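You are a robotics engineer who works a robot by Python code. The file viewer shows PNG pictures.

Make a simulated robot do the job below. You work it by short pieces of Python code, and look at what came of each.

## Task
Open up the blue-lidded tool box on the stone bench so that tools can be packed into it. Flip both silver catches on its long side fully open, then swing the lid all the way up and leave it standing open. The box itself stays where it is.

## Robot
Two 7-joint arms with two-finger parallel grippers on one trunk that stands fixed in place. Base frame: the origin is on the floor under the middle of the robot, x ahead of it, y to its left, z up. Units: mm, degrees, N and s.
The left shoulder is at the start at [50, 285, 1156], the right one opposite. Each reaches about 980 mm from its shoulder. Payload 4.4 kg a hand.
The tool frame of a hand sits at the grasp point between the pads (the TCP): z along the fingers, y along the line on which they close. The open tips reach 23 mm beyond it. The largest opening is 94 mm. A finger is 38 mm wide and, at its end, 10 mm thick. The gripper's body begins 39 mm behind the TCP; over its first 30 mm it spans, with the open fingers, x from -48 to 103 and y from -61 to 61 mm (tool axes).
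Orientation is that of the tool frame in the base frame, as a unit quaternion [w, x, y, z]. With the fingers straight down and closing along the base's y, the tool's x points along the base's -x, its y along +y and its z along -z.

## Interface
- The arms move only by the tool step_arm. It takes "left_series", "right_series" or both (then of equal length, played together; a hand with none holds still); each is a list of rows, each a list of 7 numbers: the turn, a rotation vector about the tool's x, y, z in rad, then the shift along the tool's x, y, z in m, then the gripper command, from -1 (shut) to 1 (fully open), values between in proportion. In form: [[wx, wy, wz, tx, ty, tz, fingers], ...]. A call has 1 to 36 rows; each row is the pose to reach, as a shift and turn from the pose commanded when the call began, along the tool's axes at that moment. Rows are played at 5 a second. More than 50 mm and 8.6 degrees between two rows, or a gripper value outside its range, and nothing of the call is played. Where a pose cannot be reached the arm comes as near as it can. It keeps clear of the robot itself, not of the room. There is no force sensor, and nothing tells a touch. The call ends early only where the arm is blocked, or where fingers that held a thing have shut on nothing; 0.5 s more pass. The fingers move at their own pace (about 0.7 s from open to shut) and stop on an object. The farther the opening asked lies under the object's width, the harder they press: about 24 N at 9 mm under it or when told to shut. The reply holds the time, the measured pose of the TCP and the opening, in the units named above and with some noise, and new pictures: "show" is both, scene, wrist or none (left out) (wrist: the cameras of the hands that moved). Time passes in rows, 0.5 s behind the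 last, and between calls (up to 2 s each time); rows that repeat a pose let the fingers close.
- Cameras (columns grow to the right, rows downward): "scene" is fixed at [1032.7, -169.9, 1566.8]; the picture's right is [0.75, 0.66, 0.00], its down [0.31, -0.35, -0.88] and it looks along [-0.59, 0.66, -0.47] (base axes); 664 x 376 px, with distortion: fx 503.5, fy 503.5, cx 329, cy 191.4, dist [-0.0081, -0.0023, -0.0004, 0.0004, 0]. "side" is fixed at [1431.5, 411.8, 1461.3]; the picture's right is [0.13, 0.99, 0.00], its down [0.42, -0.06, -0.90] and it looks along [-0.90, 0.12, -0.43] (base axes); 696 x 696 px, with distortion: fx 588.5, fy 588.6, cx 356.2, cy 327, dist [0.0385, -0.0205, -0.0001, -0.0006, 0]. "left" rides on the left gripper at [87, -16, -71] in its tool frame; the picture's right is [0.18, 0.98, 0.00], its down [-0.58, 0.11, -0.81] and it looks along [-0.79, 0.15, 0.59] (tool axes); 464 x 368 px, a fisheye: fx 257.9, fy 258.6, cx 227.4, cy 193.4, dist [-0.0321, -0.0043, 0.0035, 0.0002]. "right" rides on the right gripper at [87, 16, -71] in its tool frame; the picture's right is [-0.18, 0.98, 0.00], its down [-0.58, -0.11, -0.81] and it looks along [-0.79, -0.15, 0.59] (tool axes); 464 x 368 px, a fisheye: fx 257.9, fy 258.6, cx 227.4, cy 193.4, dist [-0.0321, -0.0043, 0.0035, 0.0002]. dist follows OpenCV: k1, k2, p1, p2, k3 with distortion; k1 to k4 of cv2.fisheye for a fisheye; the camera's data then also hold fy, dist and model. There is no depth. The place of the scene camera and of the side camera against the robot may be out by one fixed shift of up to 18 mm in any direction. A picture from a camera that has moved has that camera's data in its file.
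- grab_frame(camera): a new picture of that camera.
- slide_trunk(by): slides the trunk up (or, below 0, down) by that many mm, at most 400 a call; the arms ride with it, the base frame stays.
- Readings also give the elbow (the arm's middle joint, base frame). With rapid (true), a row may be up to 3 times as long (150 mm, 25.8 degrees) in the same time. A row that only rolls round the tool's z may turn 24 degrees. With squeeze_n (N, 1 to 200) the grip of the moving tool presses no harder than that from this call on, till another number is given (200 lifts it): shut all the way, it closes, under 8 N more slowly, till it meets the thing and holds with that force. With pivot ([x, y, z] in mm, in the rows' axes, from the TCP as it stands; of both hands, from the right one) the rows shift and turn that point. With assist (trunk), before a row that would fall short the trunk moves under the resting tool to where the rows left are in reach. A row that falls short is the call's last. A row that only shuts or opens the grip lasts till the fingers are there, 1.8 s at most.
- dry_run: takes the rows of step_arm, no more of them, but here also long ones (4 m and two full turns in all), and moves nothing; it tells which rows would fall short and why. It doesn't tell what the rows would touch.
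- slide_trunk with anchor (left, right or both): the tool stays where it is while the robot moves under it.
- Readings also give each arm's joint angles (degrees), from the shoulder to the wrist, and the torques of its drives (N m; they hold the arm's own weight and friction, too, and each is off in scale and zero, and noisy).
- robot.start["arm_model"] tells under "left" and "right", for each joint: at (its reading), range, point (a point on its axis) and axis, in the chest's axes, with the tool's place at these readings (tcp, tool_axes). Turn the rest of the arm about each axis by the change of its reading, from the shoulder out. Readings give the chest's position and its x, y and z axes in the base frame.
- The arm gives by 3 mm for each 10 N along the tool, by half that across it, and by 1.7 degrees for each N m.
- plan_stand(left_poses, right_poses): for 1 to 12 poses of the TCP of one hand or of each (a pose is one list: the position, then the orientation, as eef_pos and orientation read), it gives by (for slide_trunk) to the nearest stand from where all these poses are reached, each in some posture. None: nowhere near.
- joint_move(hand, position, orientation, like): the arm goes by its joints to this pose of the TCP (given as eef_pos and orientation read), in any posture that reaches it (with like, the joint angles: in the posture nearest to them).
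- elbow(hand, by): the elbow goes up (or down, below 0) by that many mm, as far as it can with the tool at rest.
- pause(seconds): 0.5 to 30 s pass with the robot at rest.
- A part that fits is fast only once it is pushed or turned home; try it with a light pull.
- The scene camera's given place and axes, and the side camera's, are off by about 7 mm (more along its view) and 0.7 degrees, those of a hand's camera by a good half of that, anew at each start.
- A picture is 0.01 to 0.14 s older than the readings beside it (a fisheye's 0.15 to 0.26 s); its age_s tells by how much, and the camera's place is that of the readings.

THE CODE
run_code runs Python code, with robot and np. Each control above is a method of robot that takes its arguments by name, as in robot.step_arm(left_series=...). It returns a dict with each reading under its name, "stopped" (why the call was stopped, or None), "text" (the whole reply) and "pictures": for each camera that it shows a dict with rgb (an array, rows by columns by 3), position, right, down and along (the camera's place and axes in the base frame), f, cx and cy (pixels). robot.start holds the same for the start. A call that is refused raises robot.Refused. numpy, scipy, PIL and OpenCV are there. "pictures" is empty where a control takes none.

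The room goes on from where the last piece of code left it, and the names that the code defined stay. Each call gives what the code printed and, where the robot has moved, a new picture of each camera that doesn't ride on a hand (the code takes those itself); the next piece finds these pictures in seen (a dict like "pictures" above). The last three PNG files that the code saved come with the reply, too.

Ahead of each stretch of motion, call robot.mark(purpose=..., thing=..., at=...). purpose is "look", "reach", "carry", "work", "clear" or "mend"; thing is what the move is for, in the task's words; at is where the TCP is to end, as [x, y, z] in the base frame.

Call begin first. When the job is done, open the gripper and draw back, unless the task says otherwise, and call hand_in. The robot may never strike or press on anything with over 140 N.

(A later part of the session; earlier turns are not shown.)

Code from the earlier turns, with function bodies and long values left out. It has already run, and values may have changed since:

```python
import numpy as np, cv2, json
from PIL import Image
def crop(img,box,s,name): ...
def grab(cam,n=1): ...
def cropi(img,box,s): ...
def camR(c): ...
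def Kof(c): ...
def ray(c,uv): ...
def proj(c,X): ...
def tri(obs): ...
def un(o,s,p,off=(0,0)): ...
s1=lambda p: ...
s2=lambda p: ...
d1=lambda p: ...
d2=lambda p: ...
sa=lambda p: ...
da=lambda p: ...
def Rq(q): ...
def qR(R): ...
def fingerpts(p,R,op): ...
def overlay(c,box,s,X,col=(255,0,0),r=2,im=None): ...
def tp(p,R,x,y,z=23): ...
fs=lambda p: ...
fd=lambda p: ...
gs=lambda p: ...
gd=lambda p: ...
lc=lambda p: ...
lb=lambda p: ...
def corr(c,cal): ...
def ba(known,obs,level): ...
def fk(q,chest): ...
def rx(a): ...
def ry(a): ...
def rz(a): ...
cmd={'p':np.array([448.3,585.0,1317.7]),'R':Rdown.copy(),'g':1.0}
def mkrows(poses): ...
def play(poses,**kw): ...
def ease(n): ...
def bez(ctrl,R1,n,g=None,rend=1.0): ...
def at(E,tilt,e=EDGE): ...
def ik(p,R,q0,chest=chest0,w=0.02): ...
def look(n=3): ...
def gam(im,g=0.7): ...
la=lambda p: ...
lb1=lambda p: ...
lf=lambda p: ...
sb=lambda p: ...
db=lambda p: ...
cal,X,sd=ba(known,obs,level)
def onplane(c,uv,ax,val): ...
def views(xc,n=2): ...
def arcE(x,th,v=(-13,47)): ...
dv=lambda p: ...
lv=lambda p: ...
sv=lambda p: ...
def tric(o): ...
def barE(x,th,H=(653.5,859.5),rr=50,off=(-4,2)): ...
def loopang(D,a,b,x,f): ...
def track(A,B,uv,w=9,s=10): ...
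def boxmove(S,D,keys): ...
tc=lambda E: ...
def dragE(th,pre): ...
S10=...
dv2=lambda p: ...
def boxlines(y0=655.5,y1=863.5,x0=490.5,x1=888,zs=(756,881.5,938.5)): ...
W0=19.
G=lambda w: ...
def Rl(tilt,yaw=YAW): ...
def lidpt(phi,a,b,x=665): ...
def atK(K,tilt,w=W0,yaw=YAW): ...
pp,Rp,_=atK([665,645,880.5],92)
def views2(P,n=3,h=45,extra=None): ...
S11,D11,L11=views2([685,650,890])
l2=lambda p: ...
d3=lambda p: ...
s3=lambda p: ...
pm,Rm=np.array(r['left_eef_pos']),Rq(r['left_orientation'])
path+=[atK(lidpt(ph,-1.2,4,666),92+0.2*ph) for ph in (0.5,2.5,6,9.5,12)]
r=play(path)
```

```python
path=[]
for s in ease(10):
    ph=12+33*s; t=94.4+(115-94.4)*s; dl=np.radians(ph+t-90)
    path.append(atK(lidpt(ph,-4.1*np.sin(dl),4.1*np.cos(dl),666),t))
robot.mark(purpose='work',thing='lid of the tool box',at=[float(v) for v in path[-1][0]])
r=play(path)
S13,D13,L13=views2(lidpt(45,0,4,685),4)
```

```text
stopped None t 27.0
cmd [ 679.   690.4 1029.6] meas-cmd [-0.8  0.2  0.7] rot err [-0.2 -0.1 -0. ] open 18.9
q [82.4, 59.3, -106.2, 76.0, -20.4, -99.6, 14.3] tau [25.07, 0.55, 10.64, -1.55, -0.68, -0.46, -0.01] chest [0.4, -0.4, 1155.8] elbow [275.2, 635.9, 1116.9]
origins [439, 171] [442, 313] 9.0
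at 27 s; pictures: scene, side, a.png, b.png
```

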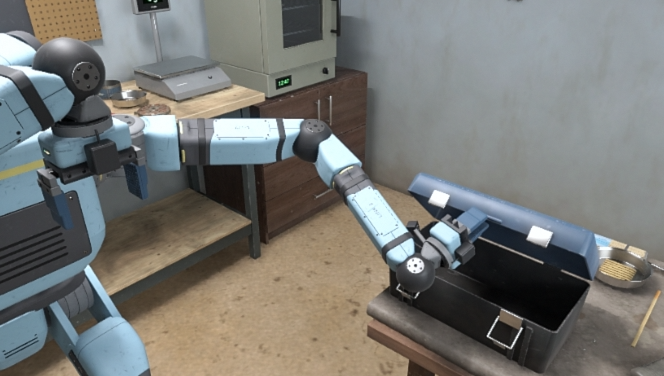

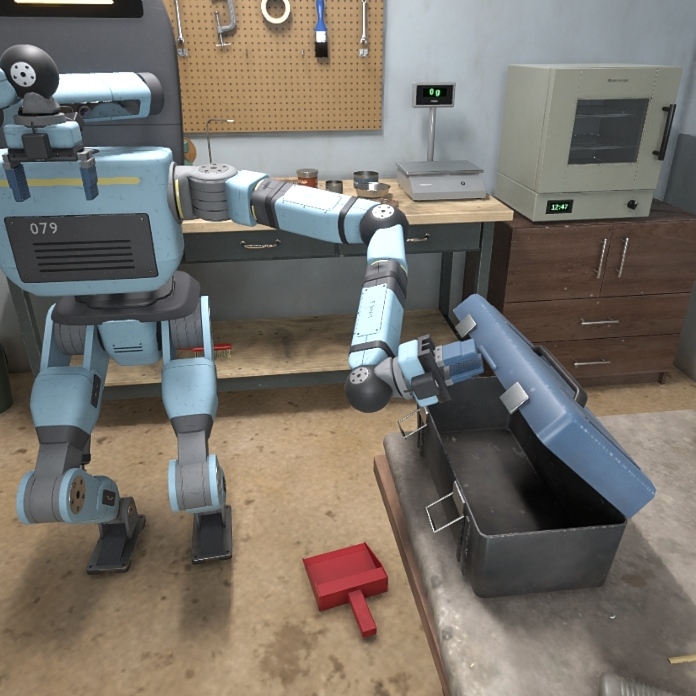

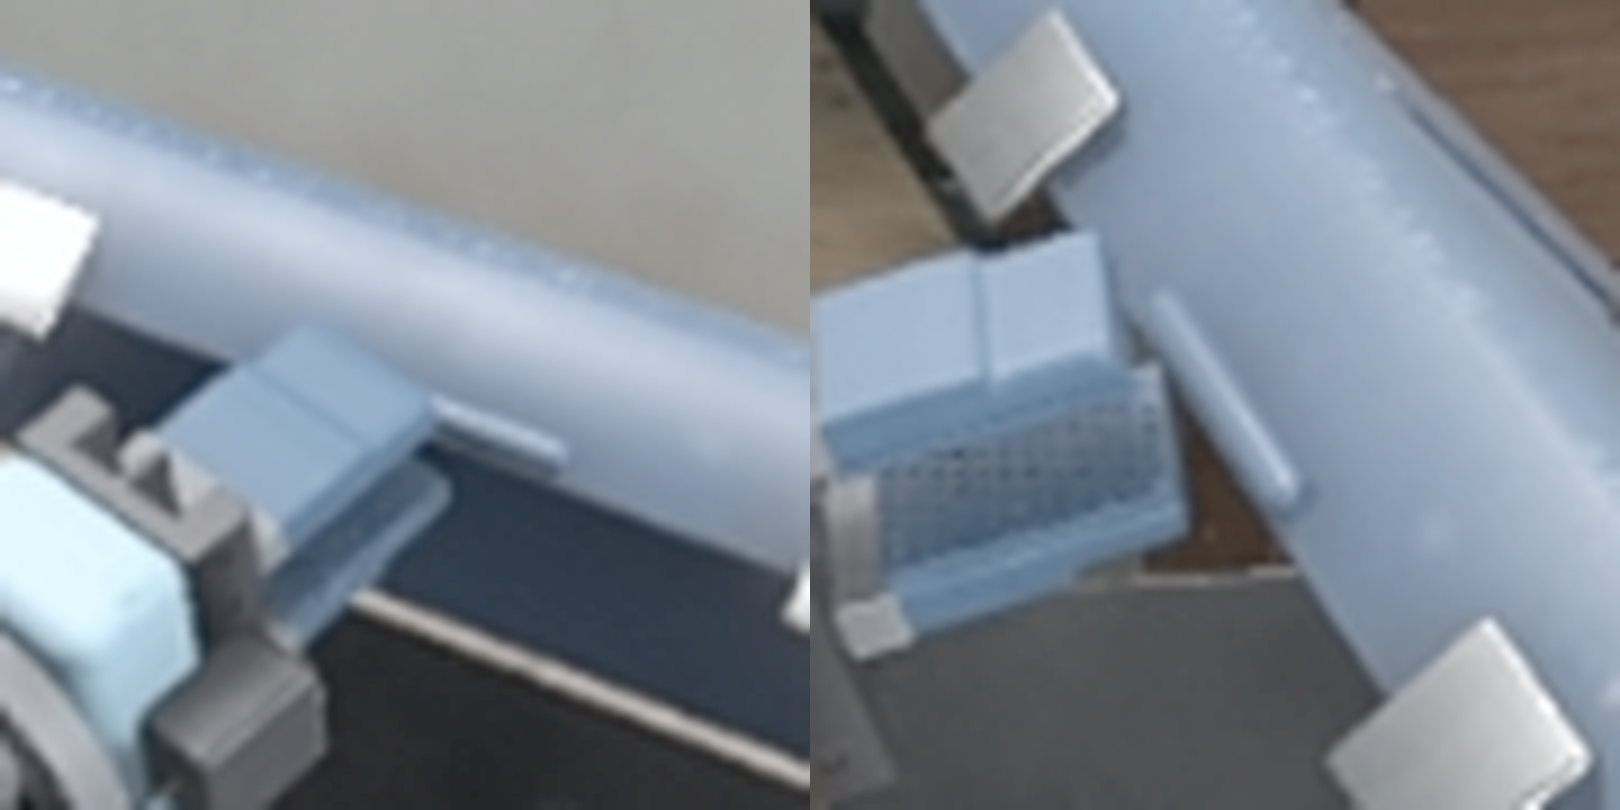

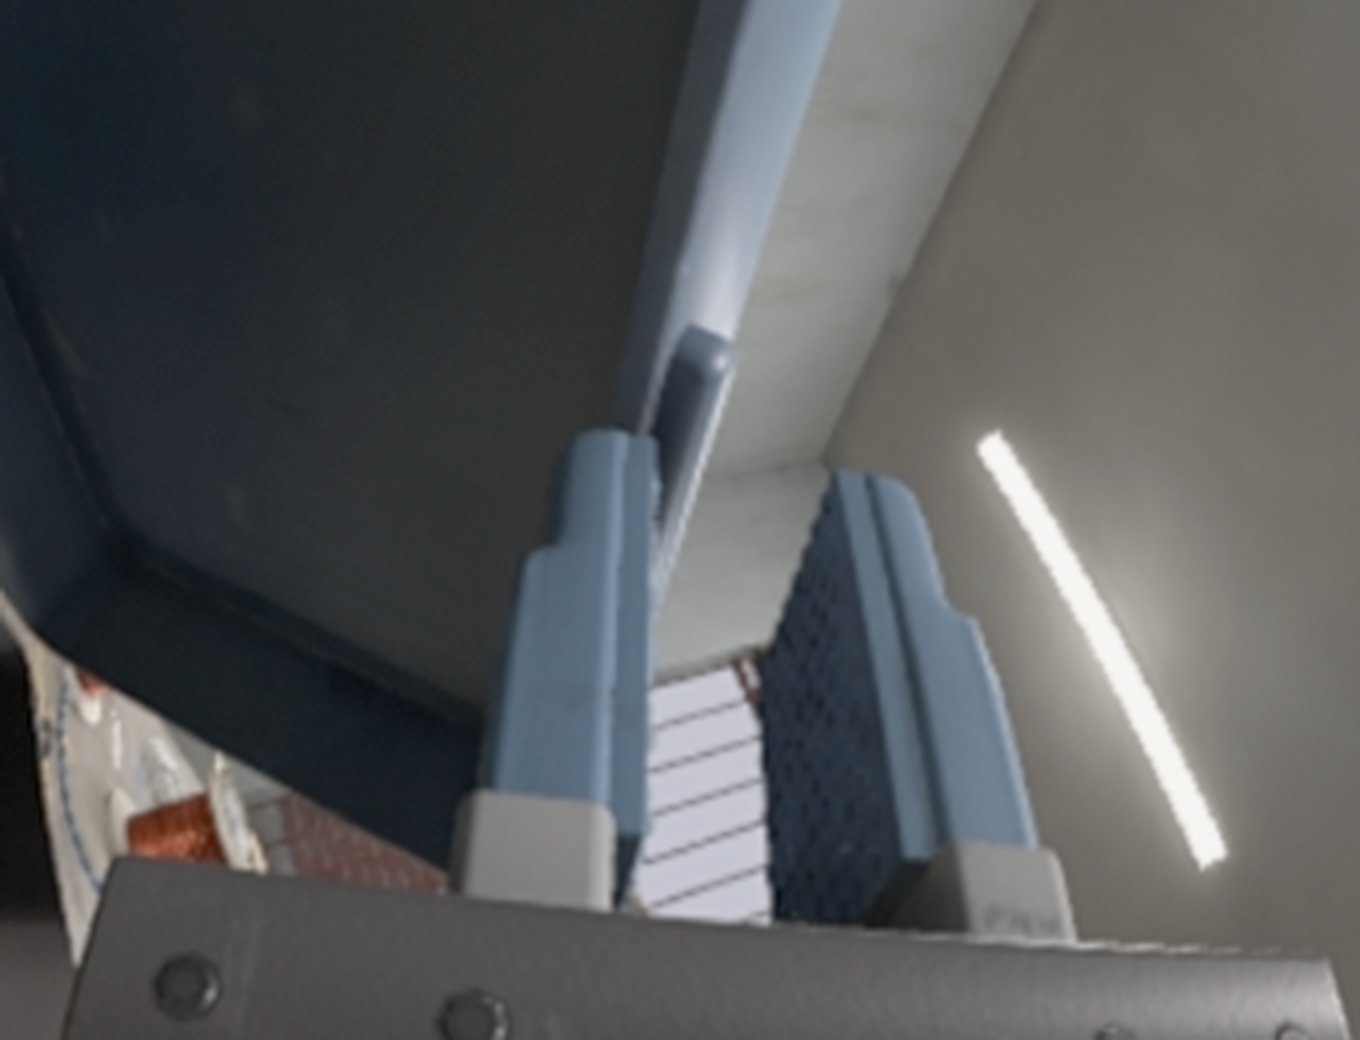

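```python
p,R=cmd['p'].copy(),cmd['R'].copy()
ey=R[:,1]; ez=np.array([0,np.sin(np.radians(115)),-np.cos(np.radians(115))])
path=[(p+ey*a+ez*b,R,G(W0)) for a,b in [(-3,-0.3),(-7.5,-0.3),(-9,1.5),(-9,8),(-9,14),(-9,17)]]
robot.mark(purpose='reach',thing='rim of the lid',at=[float(v) for v in path[-1][0]])
r=play(path)
S14,D14,L14=views2(lidpt(45,0,4,685),4)
```

```text
stopped None t 28.6
cmd [ 679.   709.6 1028.7] meas-cmd [ 1.1 -0.5 -0.3] rot err [-0.1 -0.  -0.1] open 19.3
q [81.8, 59.7, -105.6, 73.8, -20.6, -97.3, 15.3] tau [25.61, 1.52, 10.15, -1.5, -0.92, -0.42, -0.07] chest [0.6, -0.1, 1155.8] elbow [273.2, 640.3, 1118.4]
origins [439, 171] [442, 313] 9.0
at 29 s; pictures: scene, side, a.png, b.png
```

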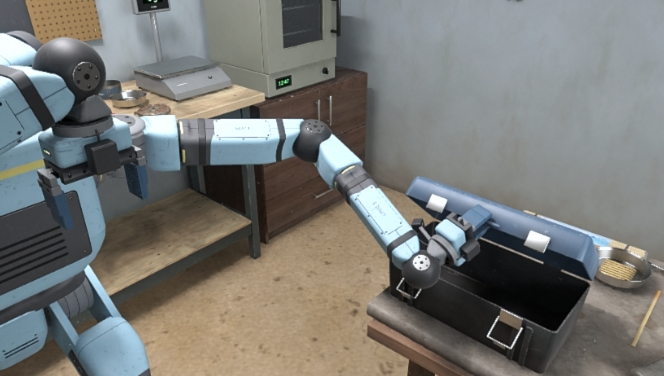

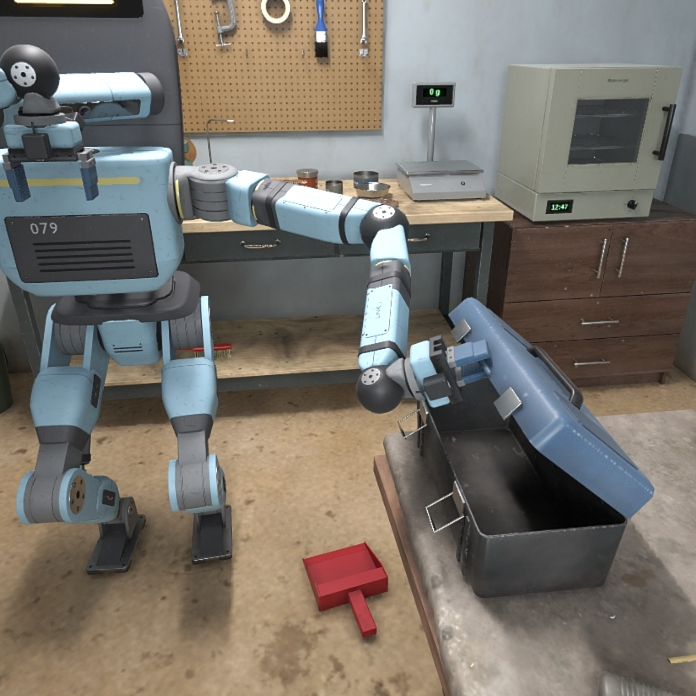

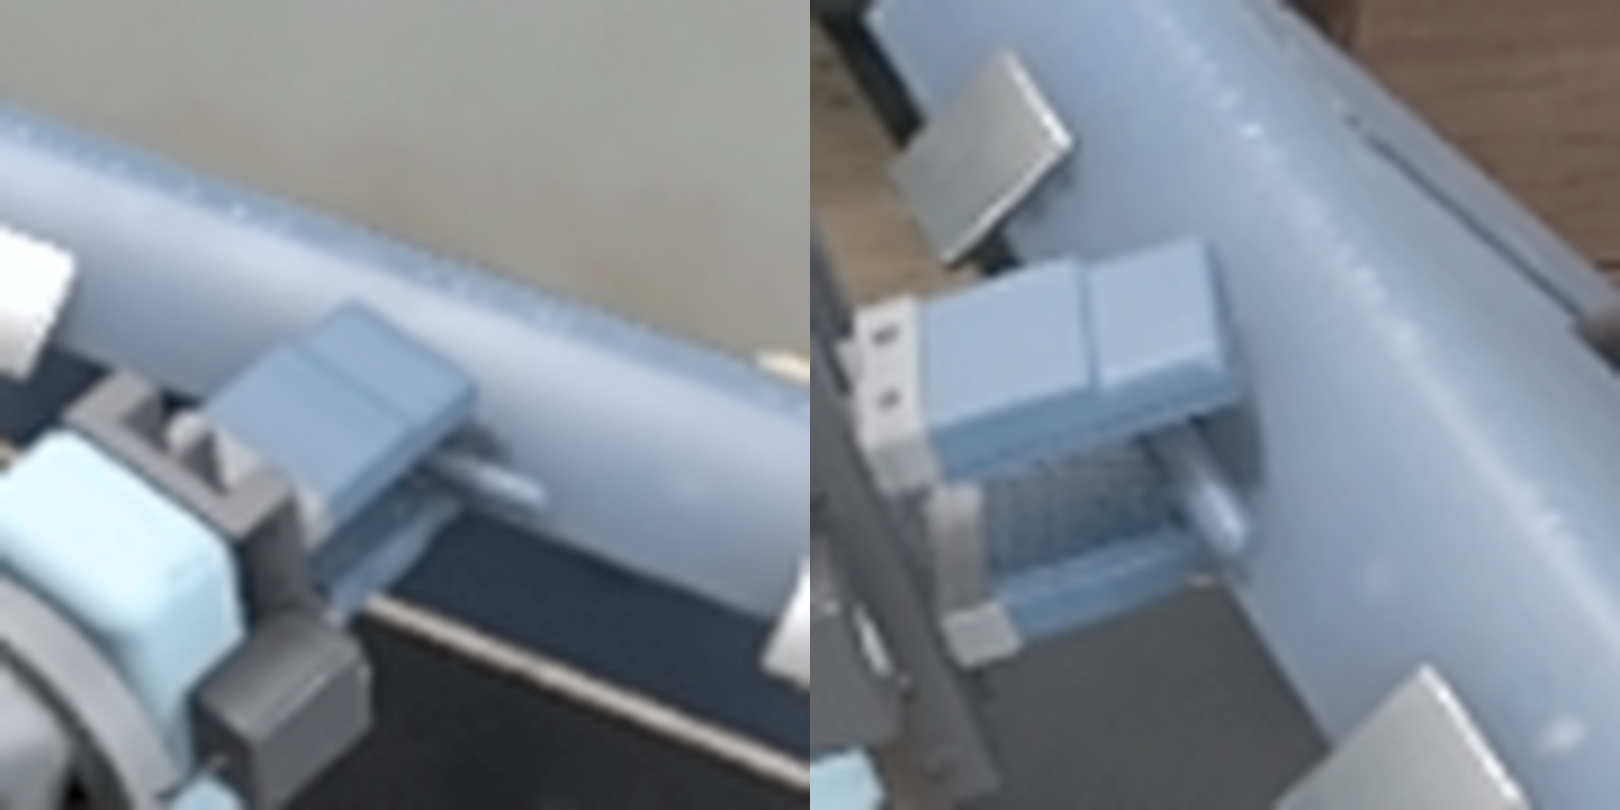

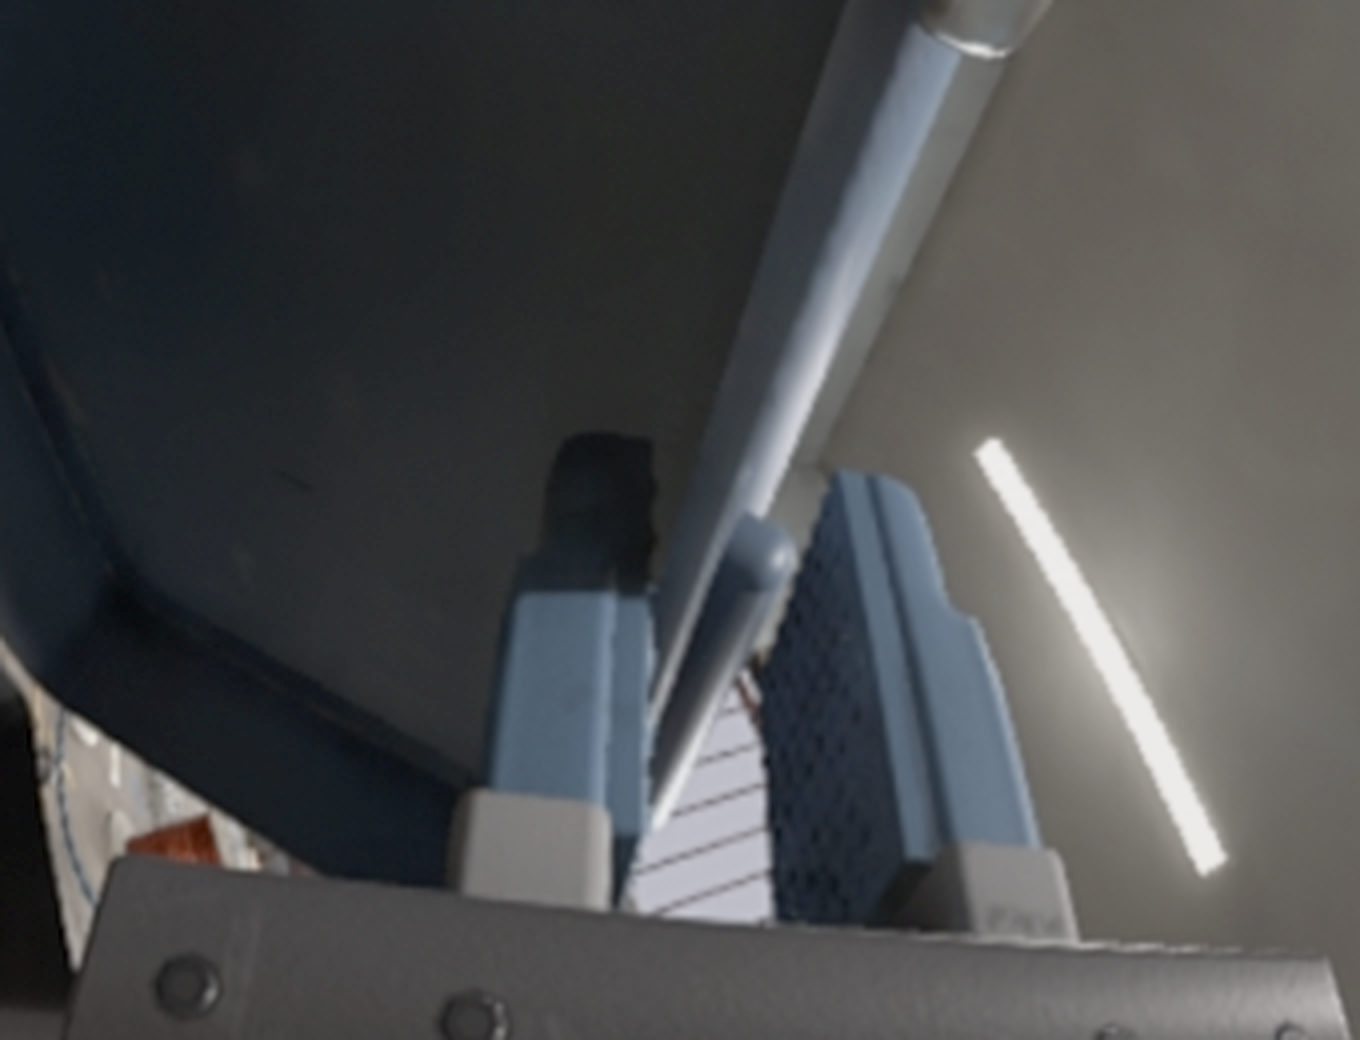

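```python
Image.fromarray(gam(cropi(D14['rgb'],(480,370,670,550),7))).save('a.png')
Image.fromarray(gam(cropi(D11['rgb'],(445,430,645,560),7))).save('b.png')
Image.fromarray(gam(cropi(S14['rgb'],(490,205,620,300),10),.5)).save('c.png')
```

```text
at 29 s; pictures: a.png, b.png, c.png
```

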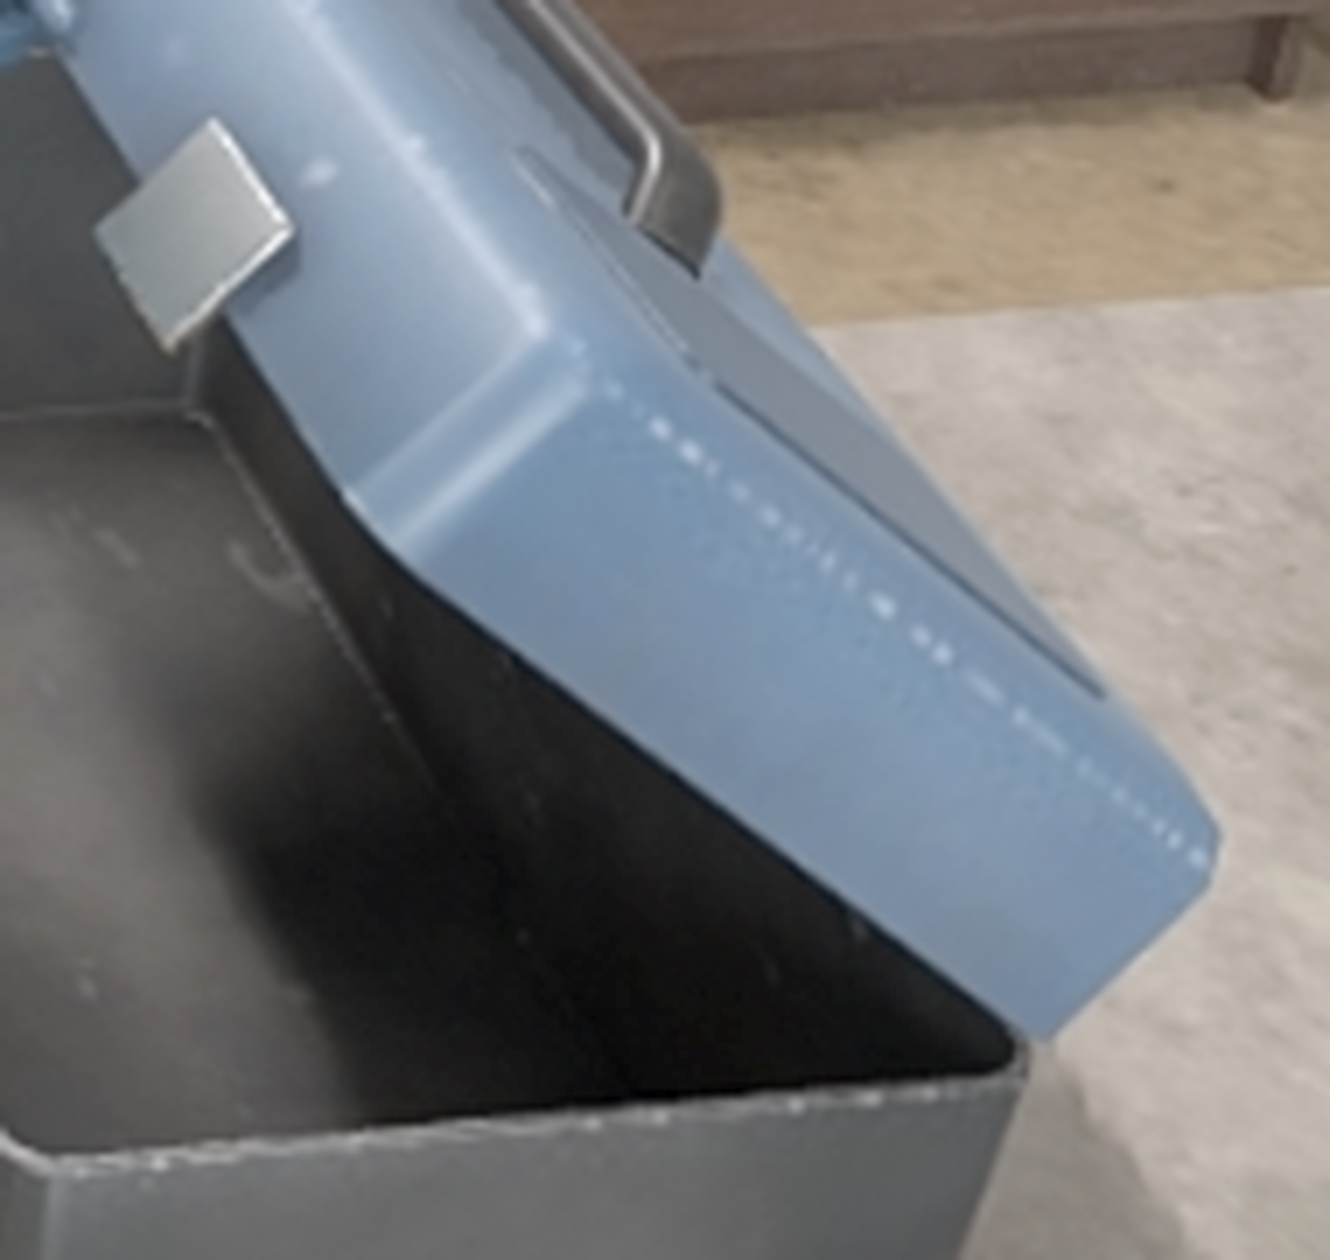

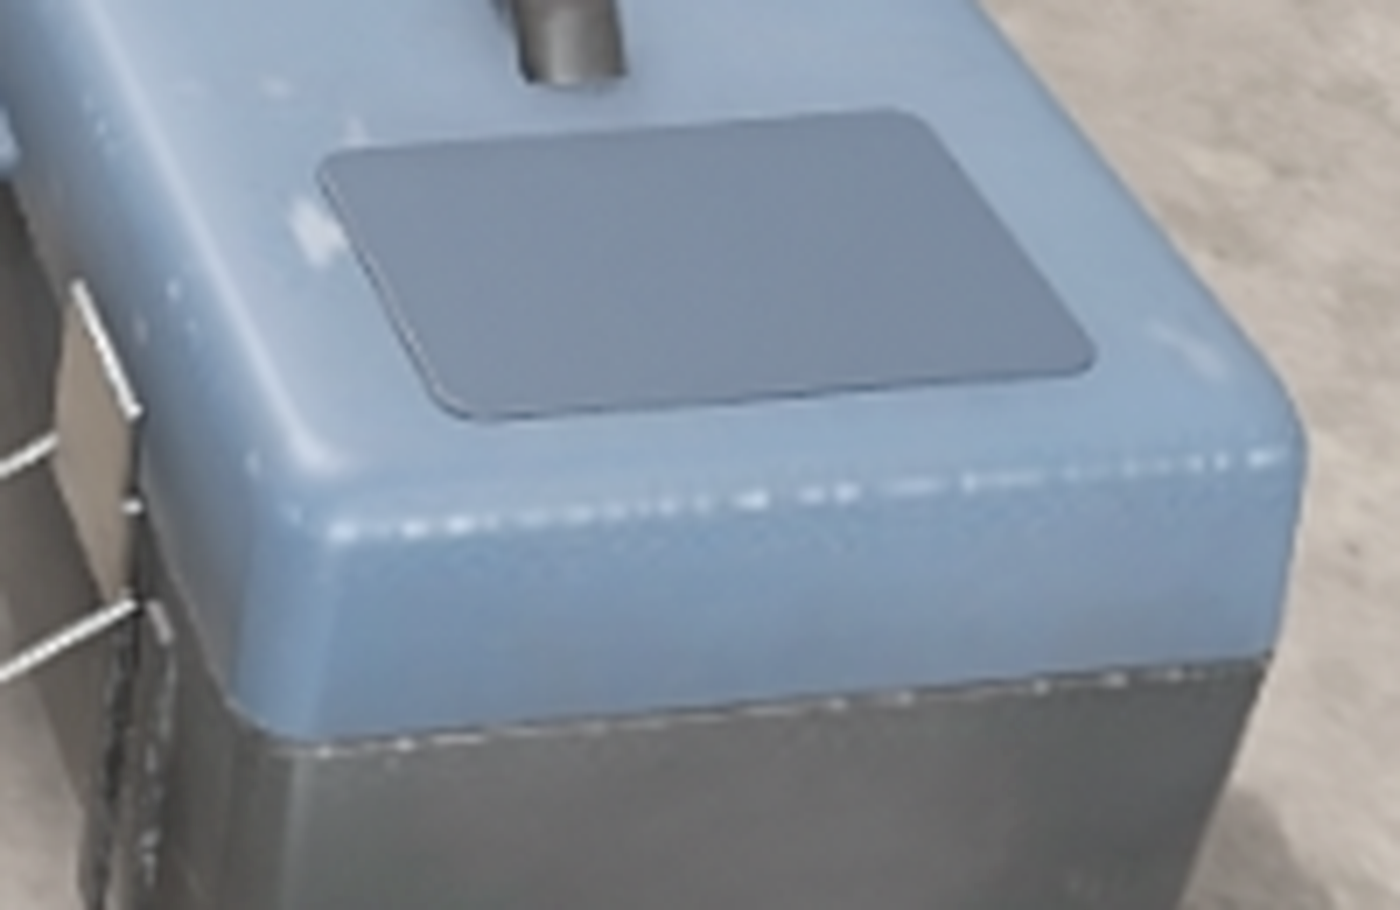

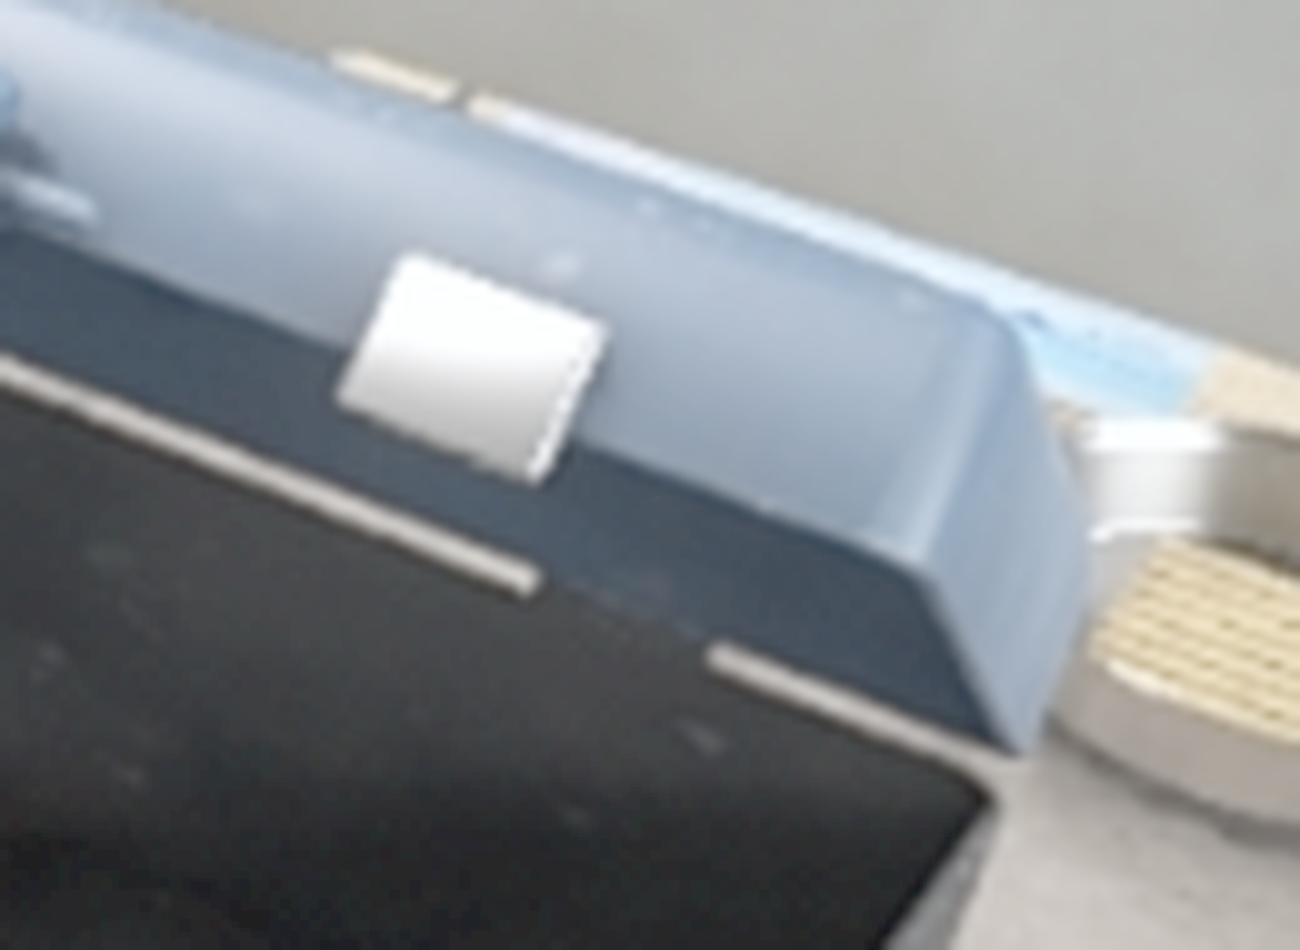

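```python
e1=lambda p:un((480,370),7,p); e0=lambda p:un((445,430),7,p); f1=lambda p:un((490,205),10,p); f0=lambda p:un((459,274),9,p)
C0=np.array([689.2,759.4,0]); Rb=rz(-0.6); Cb=C0+[0.56,3.68,0]
toB=lambda P:Rb.T@(P-Cb)+Cb
def onB(c,uv,x):
    o,d=ray(corr(c,cal),uv); o=toB(o); d=Rb.T@d; return o+d*(x-o[0])/d[0]
for xe in (886,888.5):
    A0,B0=onB(D11,e0((400,737)),xe),onB(D11,e0((1200,663)),xe)
    A1,B1=onB(D14,e1((480,628)),xe),onB(D14,e1((950,977)),xe)
    an=lambda A,B:np.degrees(np.arctan2(A[2]-B[2],B[1]-A[1]))
    phi=an(A1,B1)-an(A0,B0); print(A0,B0,A1,B1,'phi',phi)
    for nm,(a,b,x) in {'keeper top -x':((77,281),(213,119),782),'keeper top +x':((138,415),(291,231),821)}.items():
        P0,P1=onB(D11,e0(a),x),onB(D14,e1(b),x)
        M=rx(-phi)[1:,1:]; print(nm,P0,P1,'hinge',np.linalg.solve(np.eye(2)-M,P1[1:]-M@P0[1:]))
P1=toB(tric([(D14,e1((291,231))),(S14,f1((608,327)))])[0]);P0=toB(tric([(D11,e0((138,415))),(S10,f0((576,328)))])[0])
print(P0,P1,'hinge',np.linalg.solve(np.eye(2)-M,P1[1:]-M@P0[1:]))
print('rear corner',onB(D11,e0((1274,650)),880),onB(D14,e1((1048,1040)),884),toB(tric([(D14,e1((1048,1040))),(S14,f1((1022,757)))])[0]))
print('body moved?',track(D11,D14,(606,583),6,5),track(D11,D14,(478,594),6,5),track(D11,D14,(432,522),8,5))
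```

```text
[886.  689.  879.2] [886.  847.4 878.8] [886.  736.  997.7] [886.  841.2 905.9] phi 41.00357793162816
keeper top -x [782.  654.7 905.2] [ 782.   721.3 1040.6] hinge [869.  883.9]
keeper top +x [821.  656.2 903.4] [ 821.   721.8 1039.9] hinge [871.5 883.9]
[888.5 687.9 881.8] [888.5 845.5 881.5] [888.5 734.6 999.8] [888.5 839.3 908.4] phi 41.00357793162811
keeper top -x [782.  654.7 905.2] [ 782.   721.3 1040.6] hinge [869.  883.9]
keeper top +x [821.  656.2 903.4] [ 821.   721.8 1039.9] hinge [871.5 883.9]
[820.9 656.  902.6] [ 822.4  721.1 1040.7] hinge [873.2 884.7]
rear corner [880.  866.8 874.1] [884.  866.  885.6] [889.1 861.9 890.4]
body moved? (array([0., 0.]), 0.9985532164573669) (array([0., 0.]), 0.9987043142318726) (array([ 0. , -0.1]), 0.953514039516449)
at 29 s; pictures: none, as the robot has not moved
```

```python
LH=np.array([871.,882.8])
p,R=cmd['p'].copy(),cmd['R'].copy()
path=[(p-R[:,1]*1.0,R,-1.0),(p-R[:,1]*2.8,R,-1.0)]
robot.mark(purpose='reach',thing='rim of the lid',at=[float(v) for v in path[-1][0]])
r=play(path,squeeze_n=10)
S15,D15,L15=views2(lidpt(43,0,4,685),3)
def body(D): return [tuple(np.round(track(D11,D,uv,w,14)[0],1).tolist()) for uv,w in(((606,583),7),((478,594),7),((432,522),9))]
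print(body(D15))
```

```text
stopped None t 30.2
cmd [ 679.   710.8 1026.1] meas-cmd [-0.6 -0.3 -0.4] rot err [-0.1 -0.3 -0. ] open 13.2
q [81.5, 59.6, -105.6, 73.4, -20.9, -97.1, 15.6] tau [25.18, 3.07, 9.14, -1.19, -0.37, -0.45, -0.16] chest [0.8, -0.3, 1155.9] elbow [275.3, 640.5, 1118.7]
origins [437, 173] [439, 315] 9.0
[(-0.8, -0.2), (-0.5, 0.1), (-0.8, -0.1)]
at 30 s; pictures: scene, side, a.png, b.png
```

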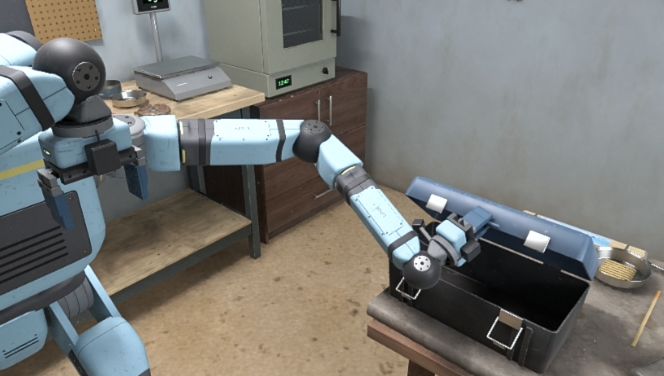

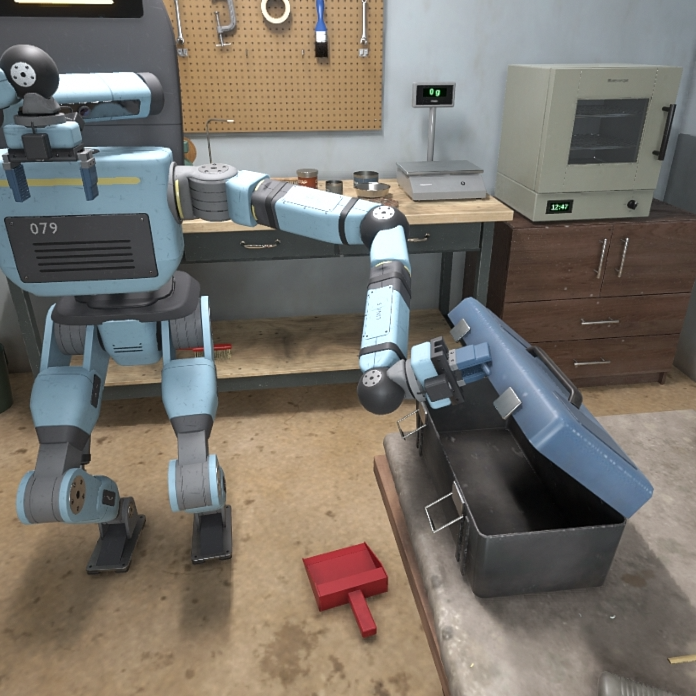

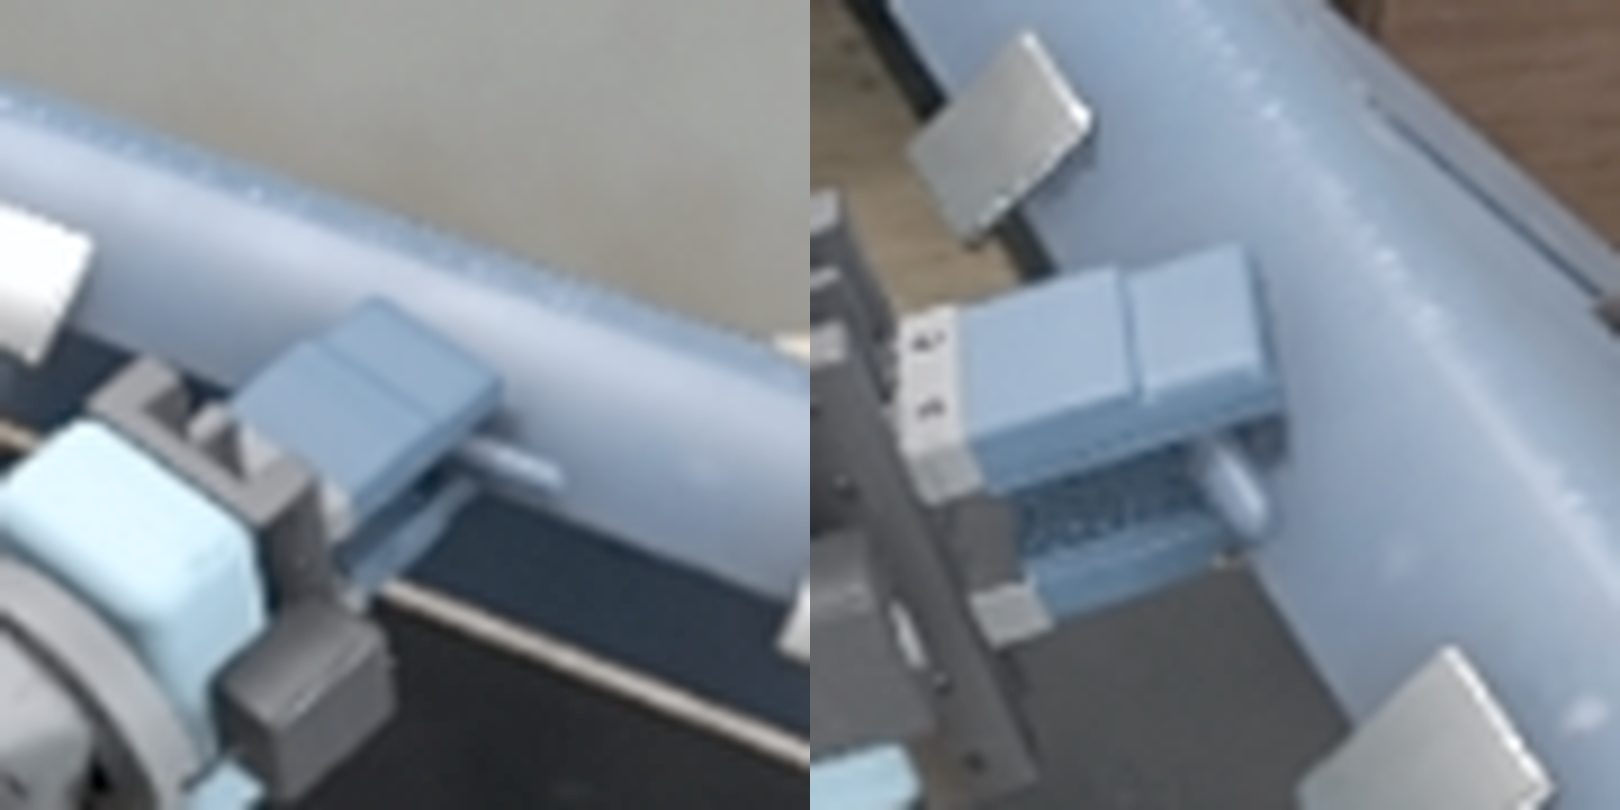

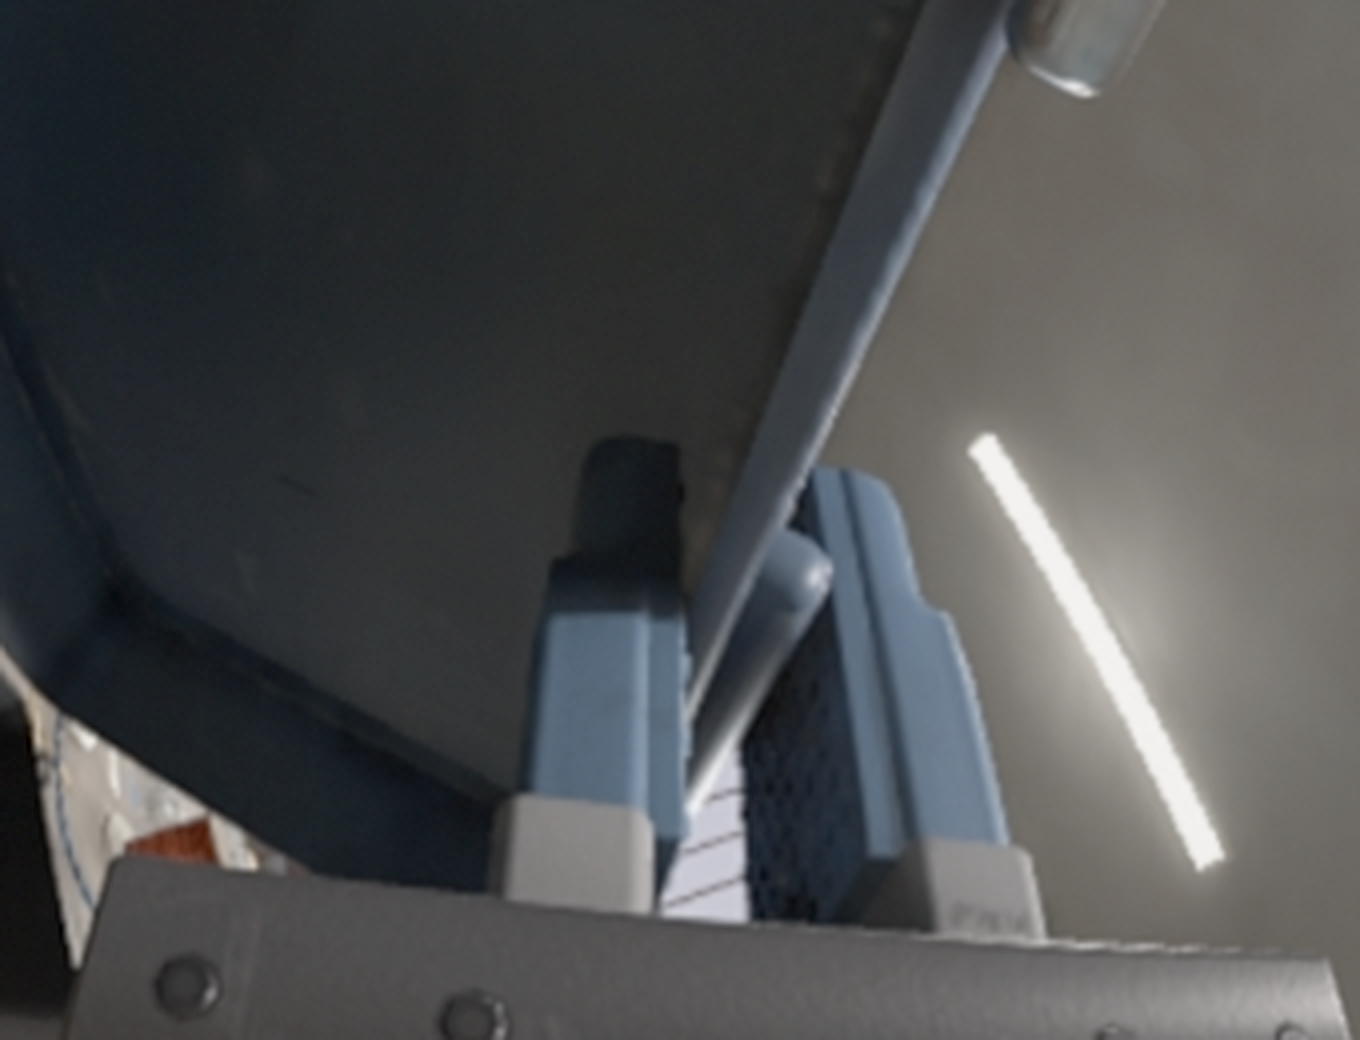

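```python
LH=np.array([870.,882.8]); ph0=41.
Qt=np.array([0,0,4.]); Q0=cmd['p']+cmd['R']@Qt
def swing(ph,tilt):
    Hc=np.array([Q0[0],LH[0],LH[1]]); Q=Hc+rx(-(ph-ph0))@(Q0-Hc); Q[0]+=0.0105*(Q[1]-Q0[1])
    R=Rl(tilt); return Q-R@Qt,R,-1.0
path=[swing(41+52*s,115-40*s) for s in ease(14)]
d=robot.dry_run(left_series=mkrows(path+[swing(a,75-0.75*(a-93)) for a in (100,105,110,115,120)]));print(d['text'])
robot.mark(purpose='work',thing='lid of the tool box',at=[float(v) for v in path[-1][0]])
r=play(path)
S16,D16,L16=views2(cmd['p'],3)
print(body(D16))
```

```text
every row is in reach
stopped None t 33.3
cmd [ 680.9  884.6 1095.8] meas-cmd [ 1.3  0.8 -1.1] rot err [ 0.1 -0.  -0.1] open 11.9
q [90.1, 64.9, -93.1, 56.6, 16.4, -66.1, 0.2] tau [24.11, -1.68, 8.6, -0.17, -1.04, -0.51, -0.02] chest [0.7, -0.5, 1154.1] elbow [247.4, 657.6, 1151.2]
origins [474, 118] [549, 267] 9.0
[(-0.8, -0.4), (-0.6, 0.0), (-0.9, 0.0)]
at 33 s; pictures: scene, side, a.png, b.png
```

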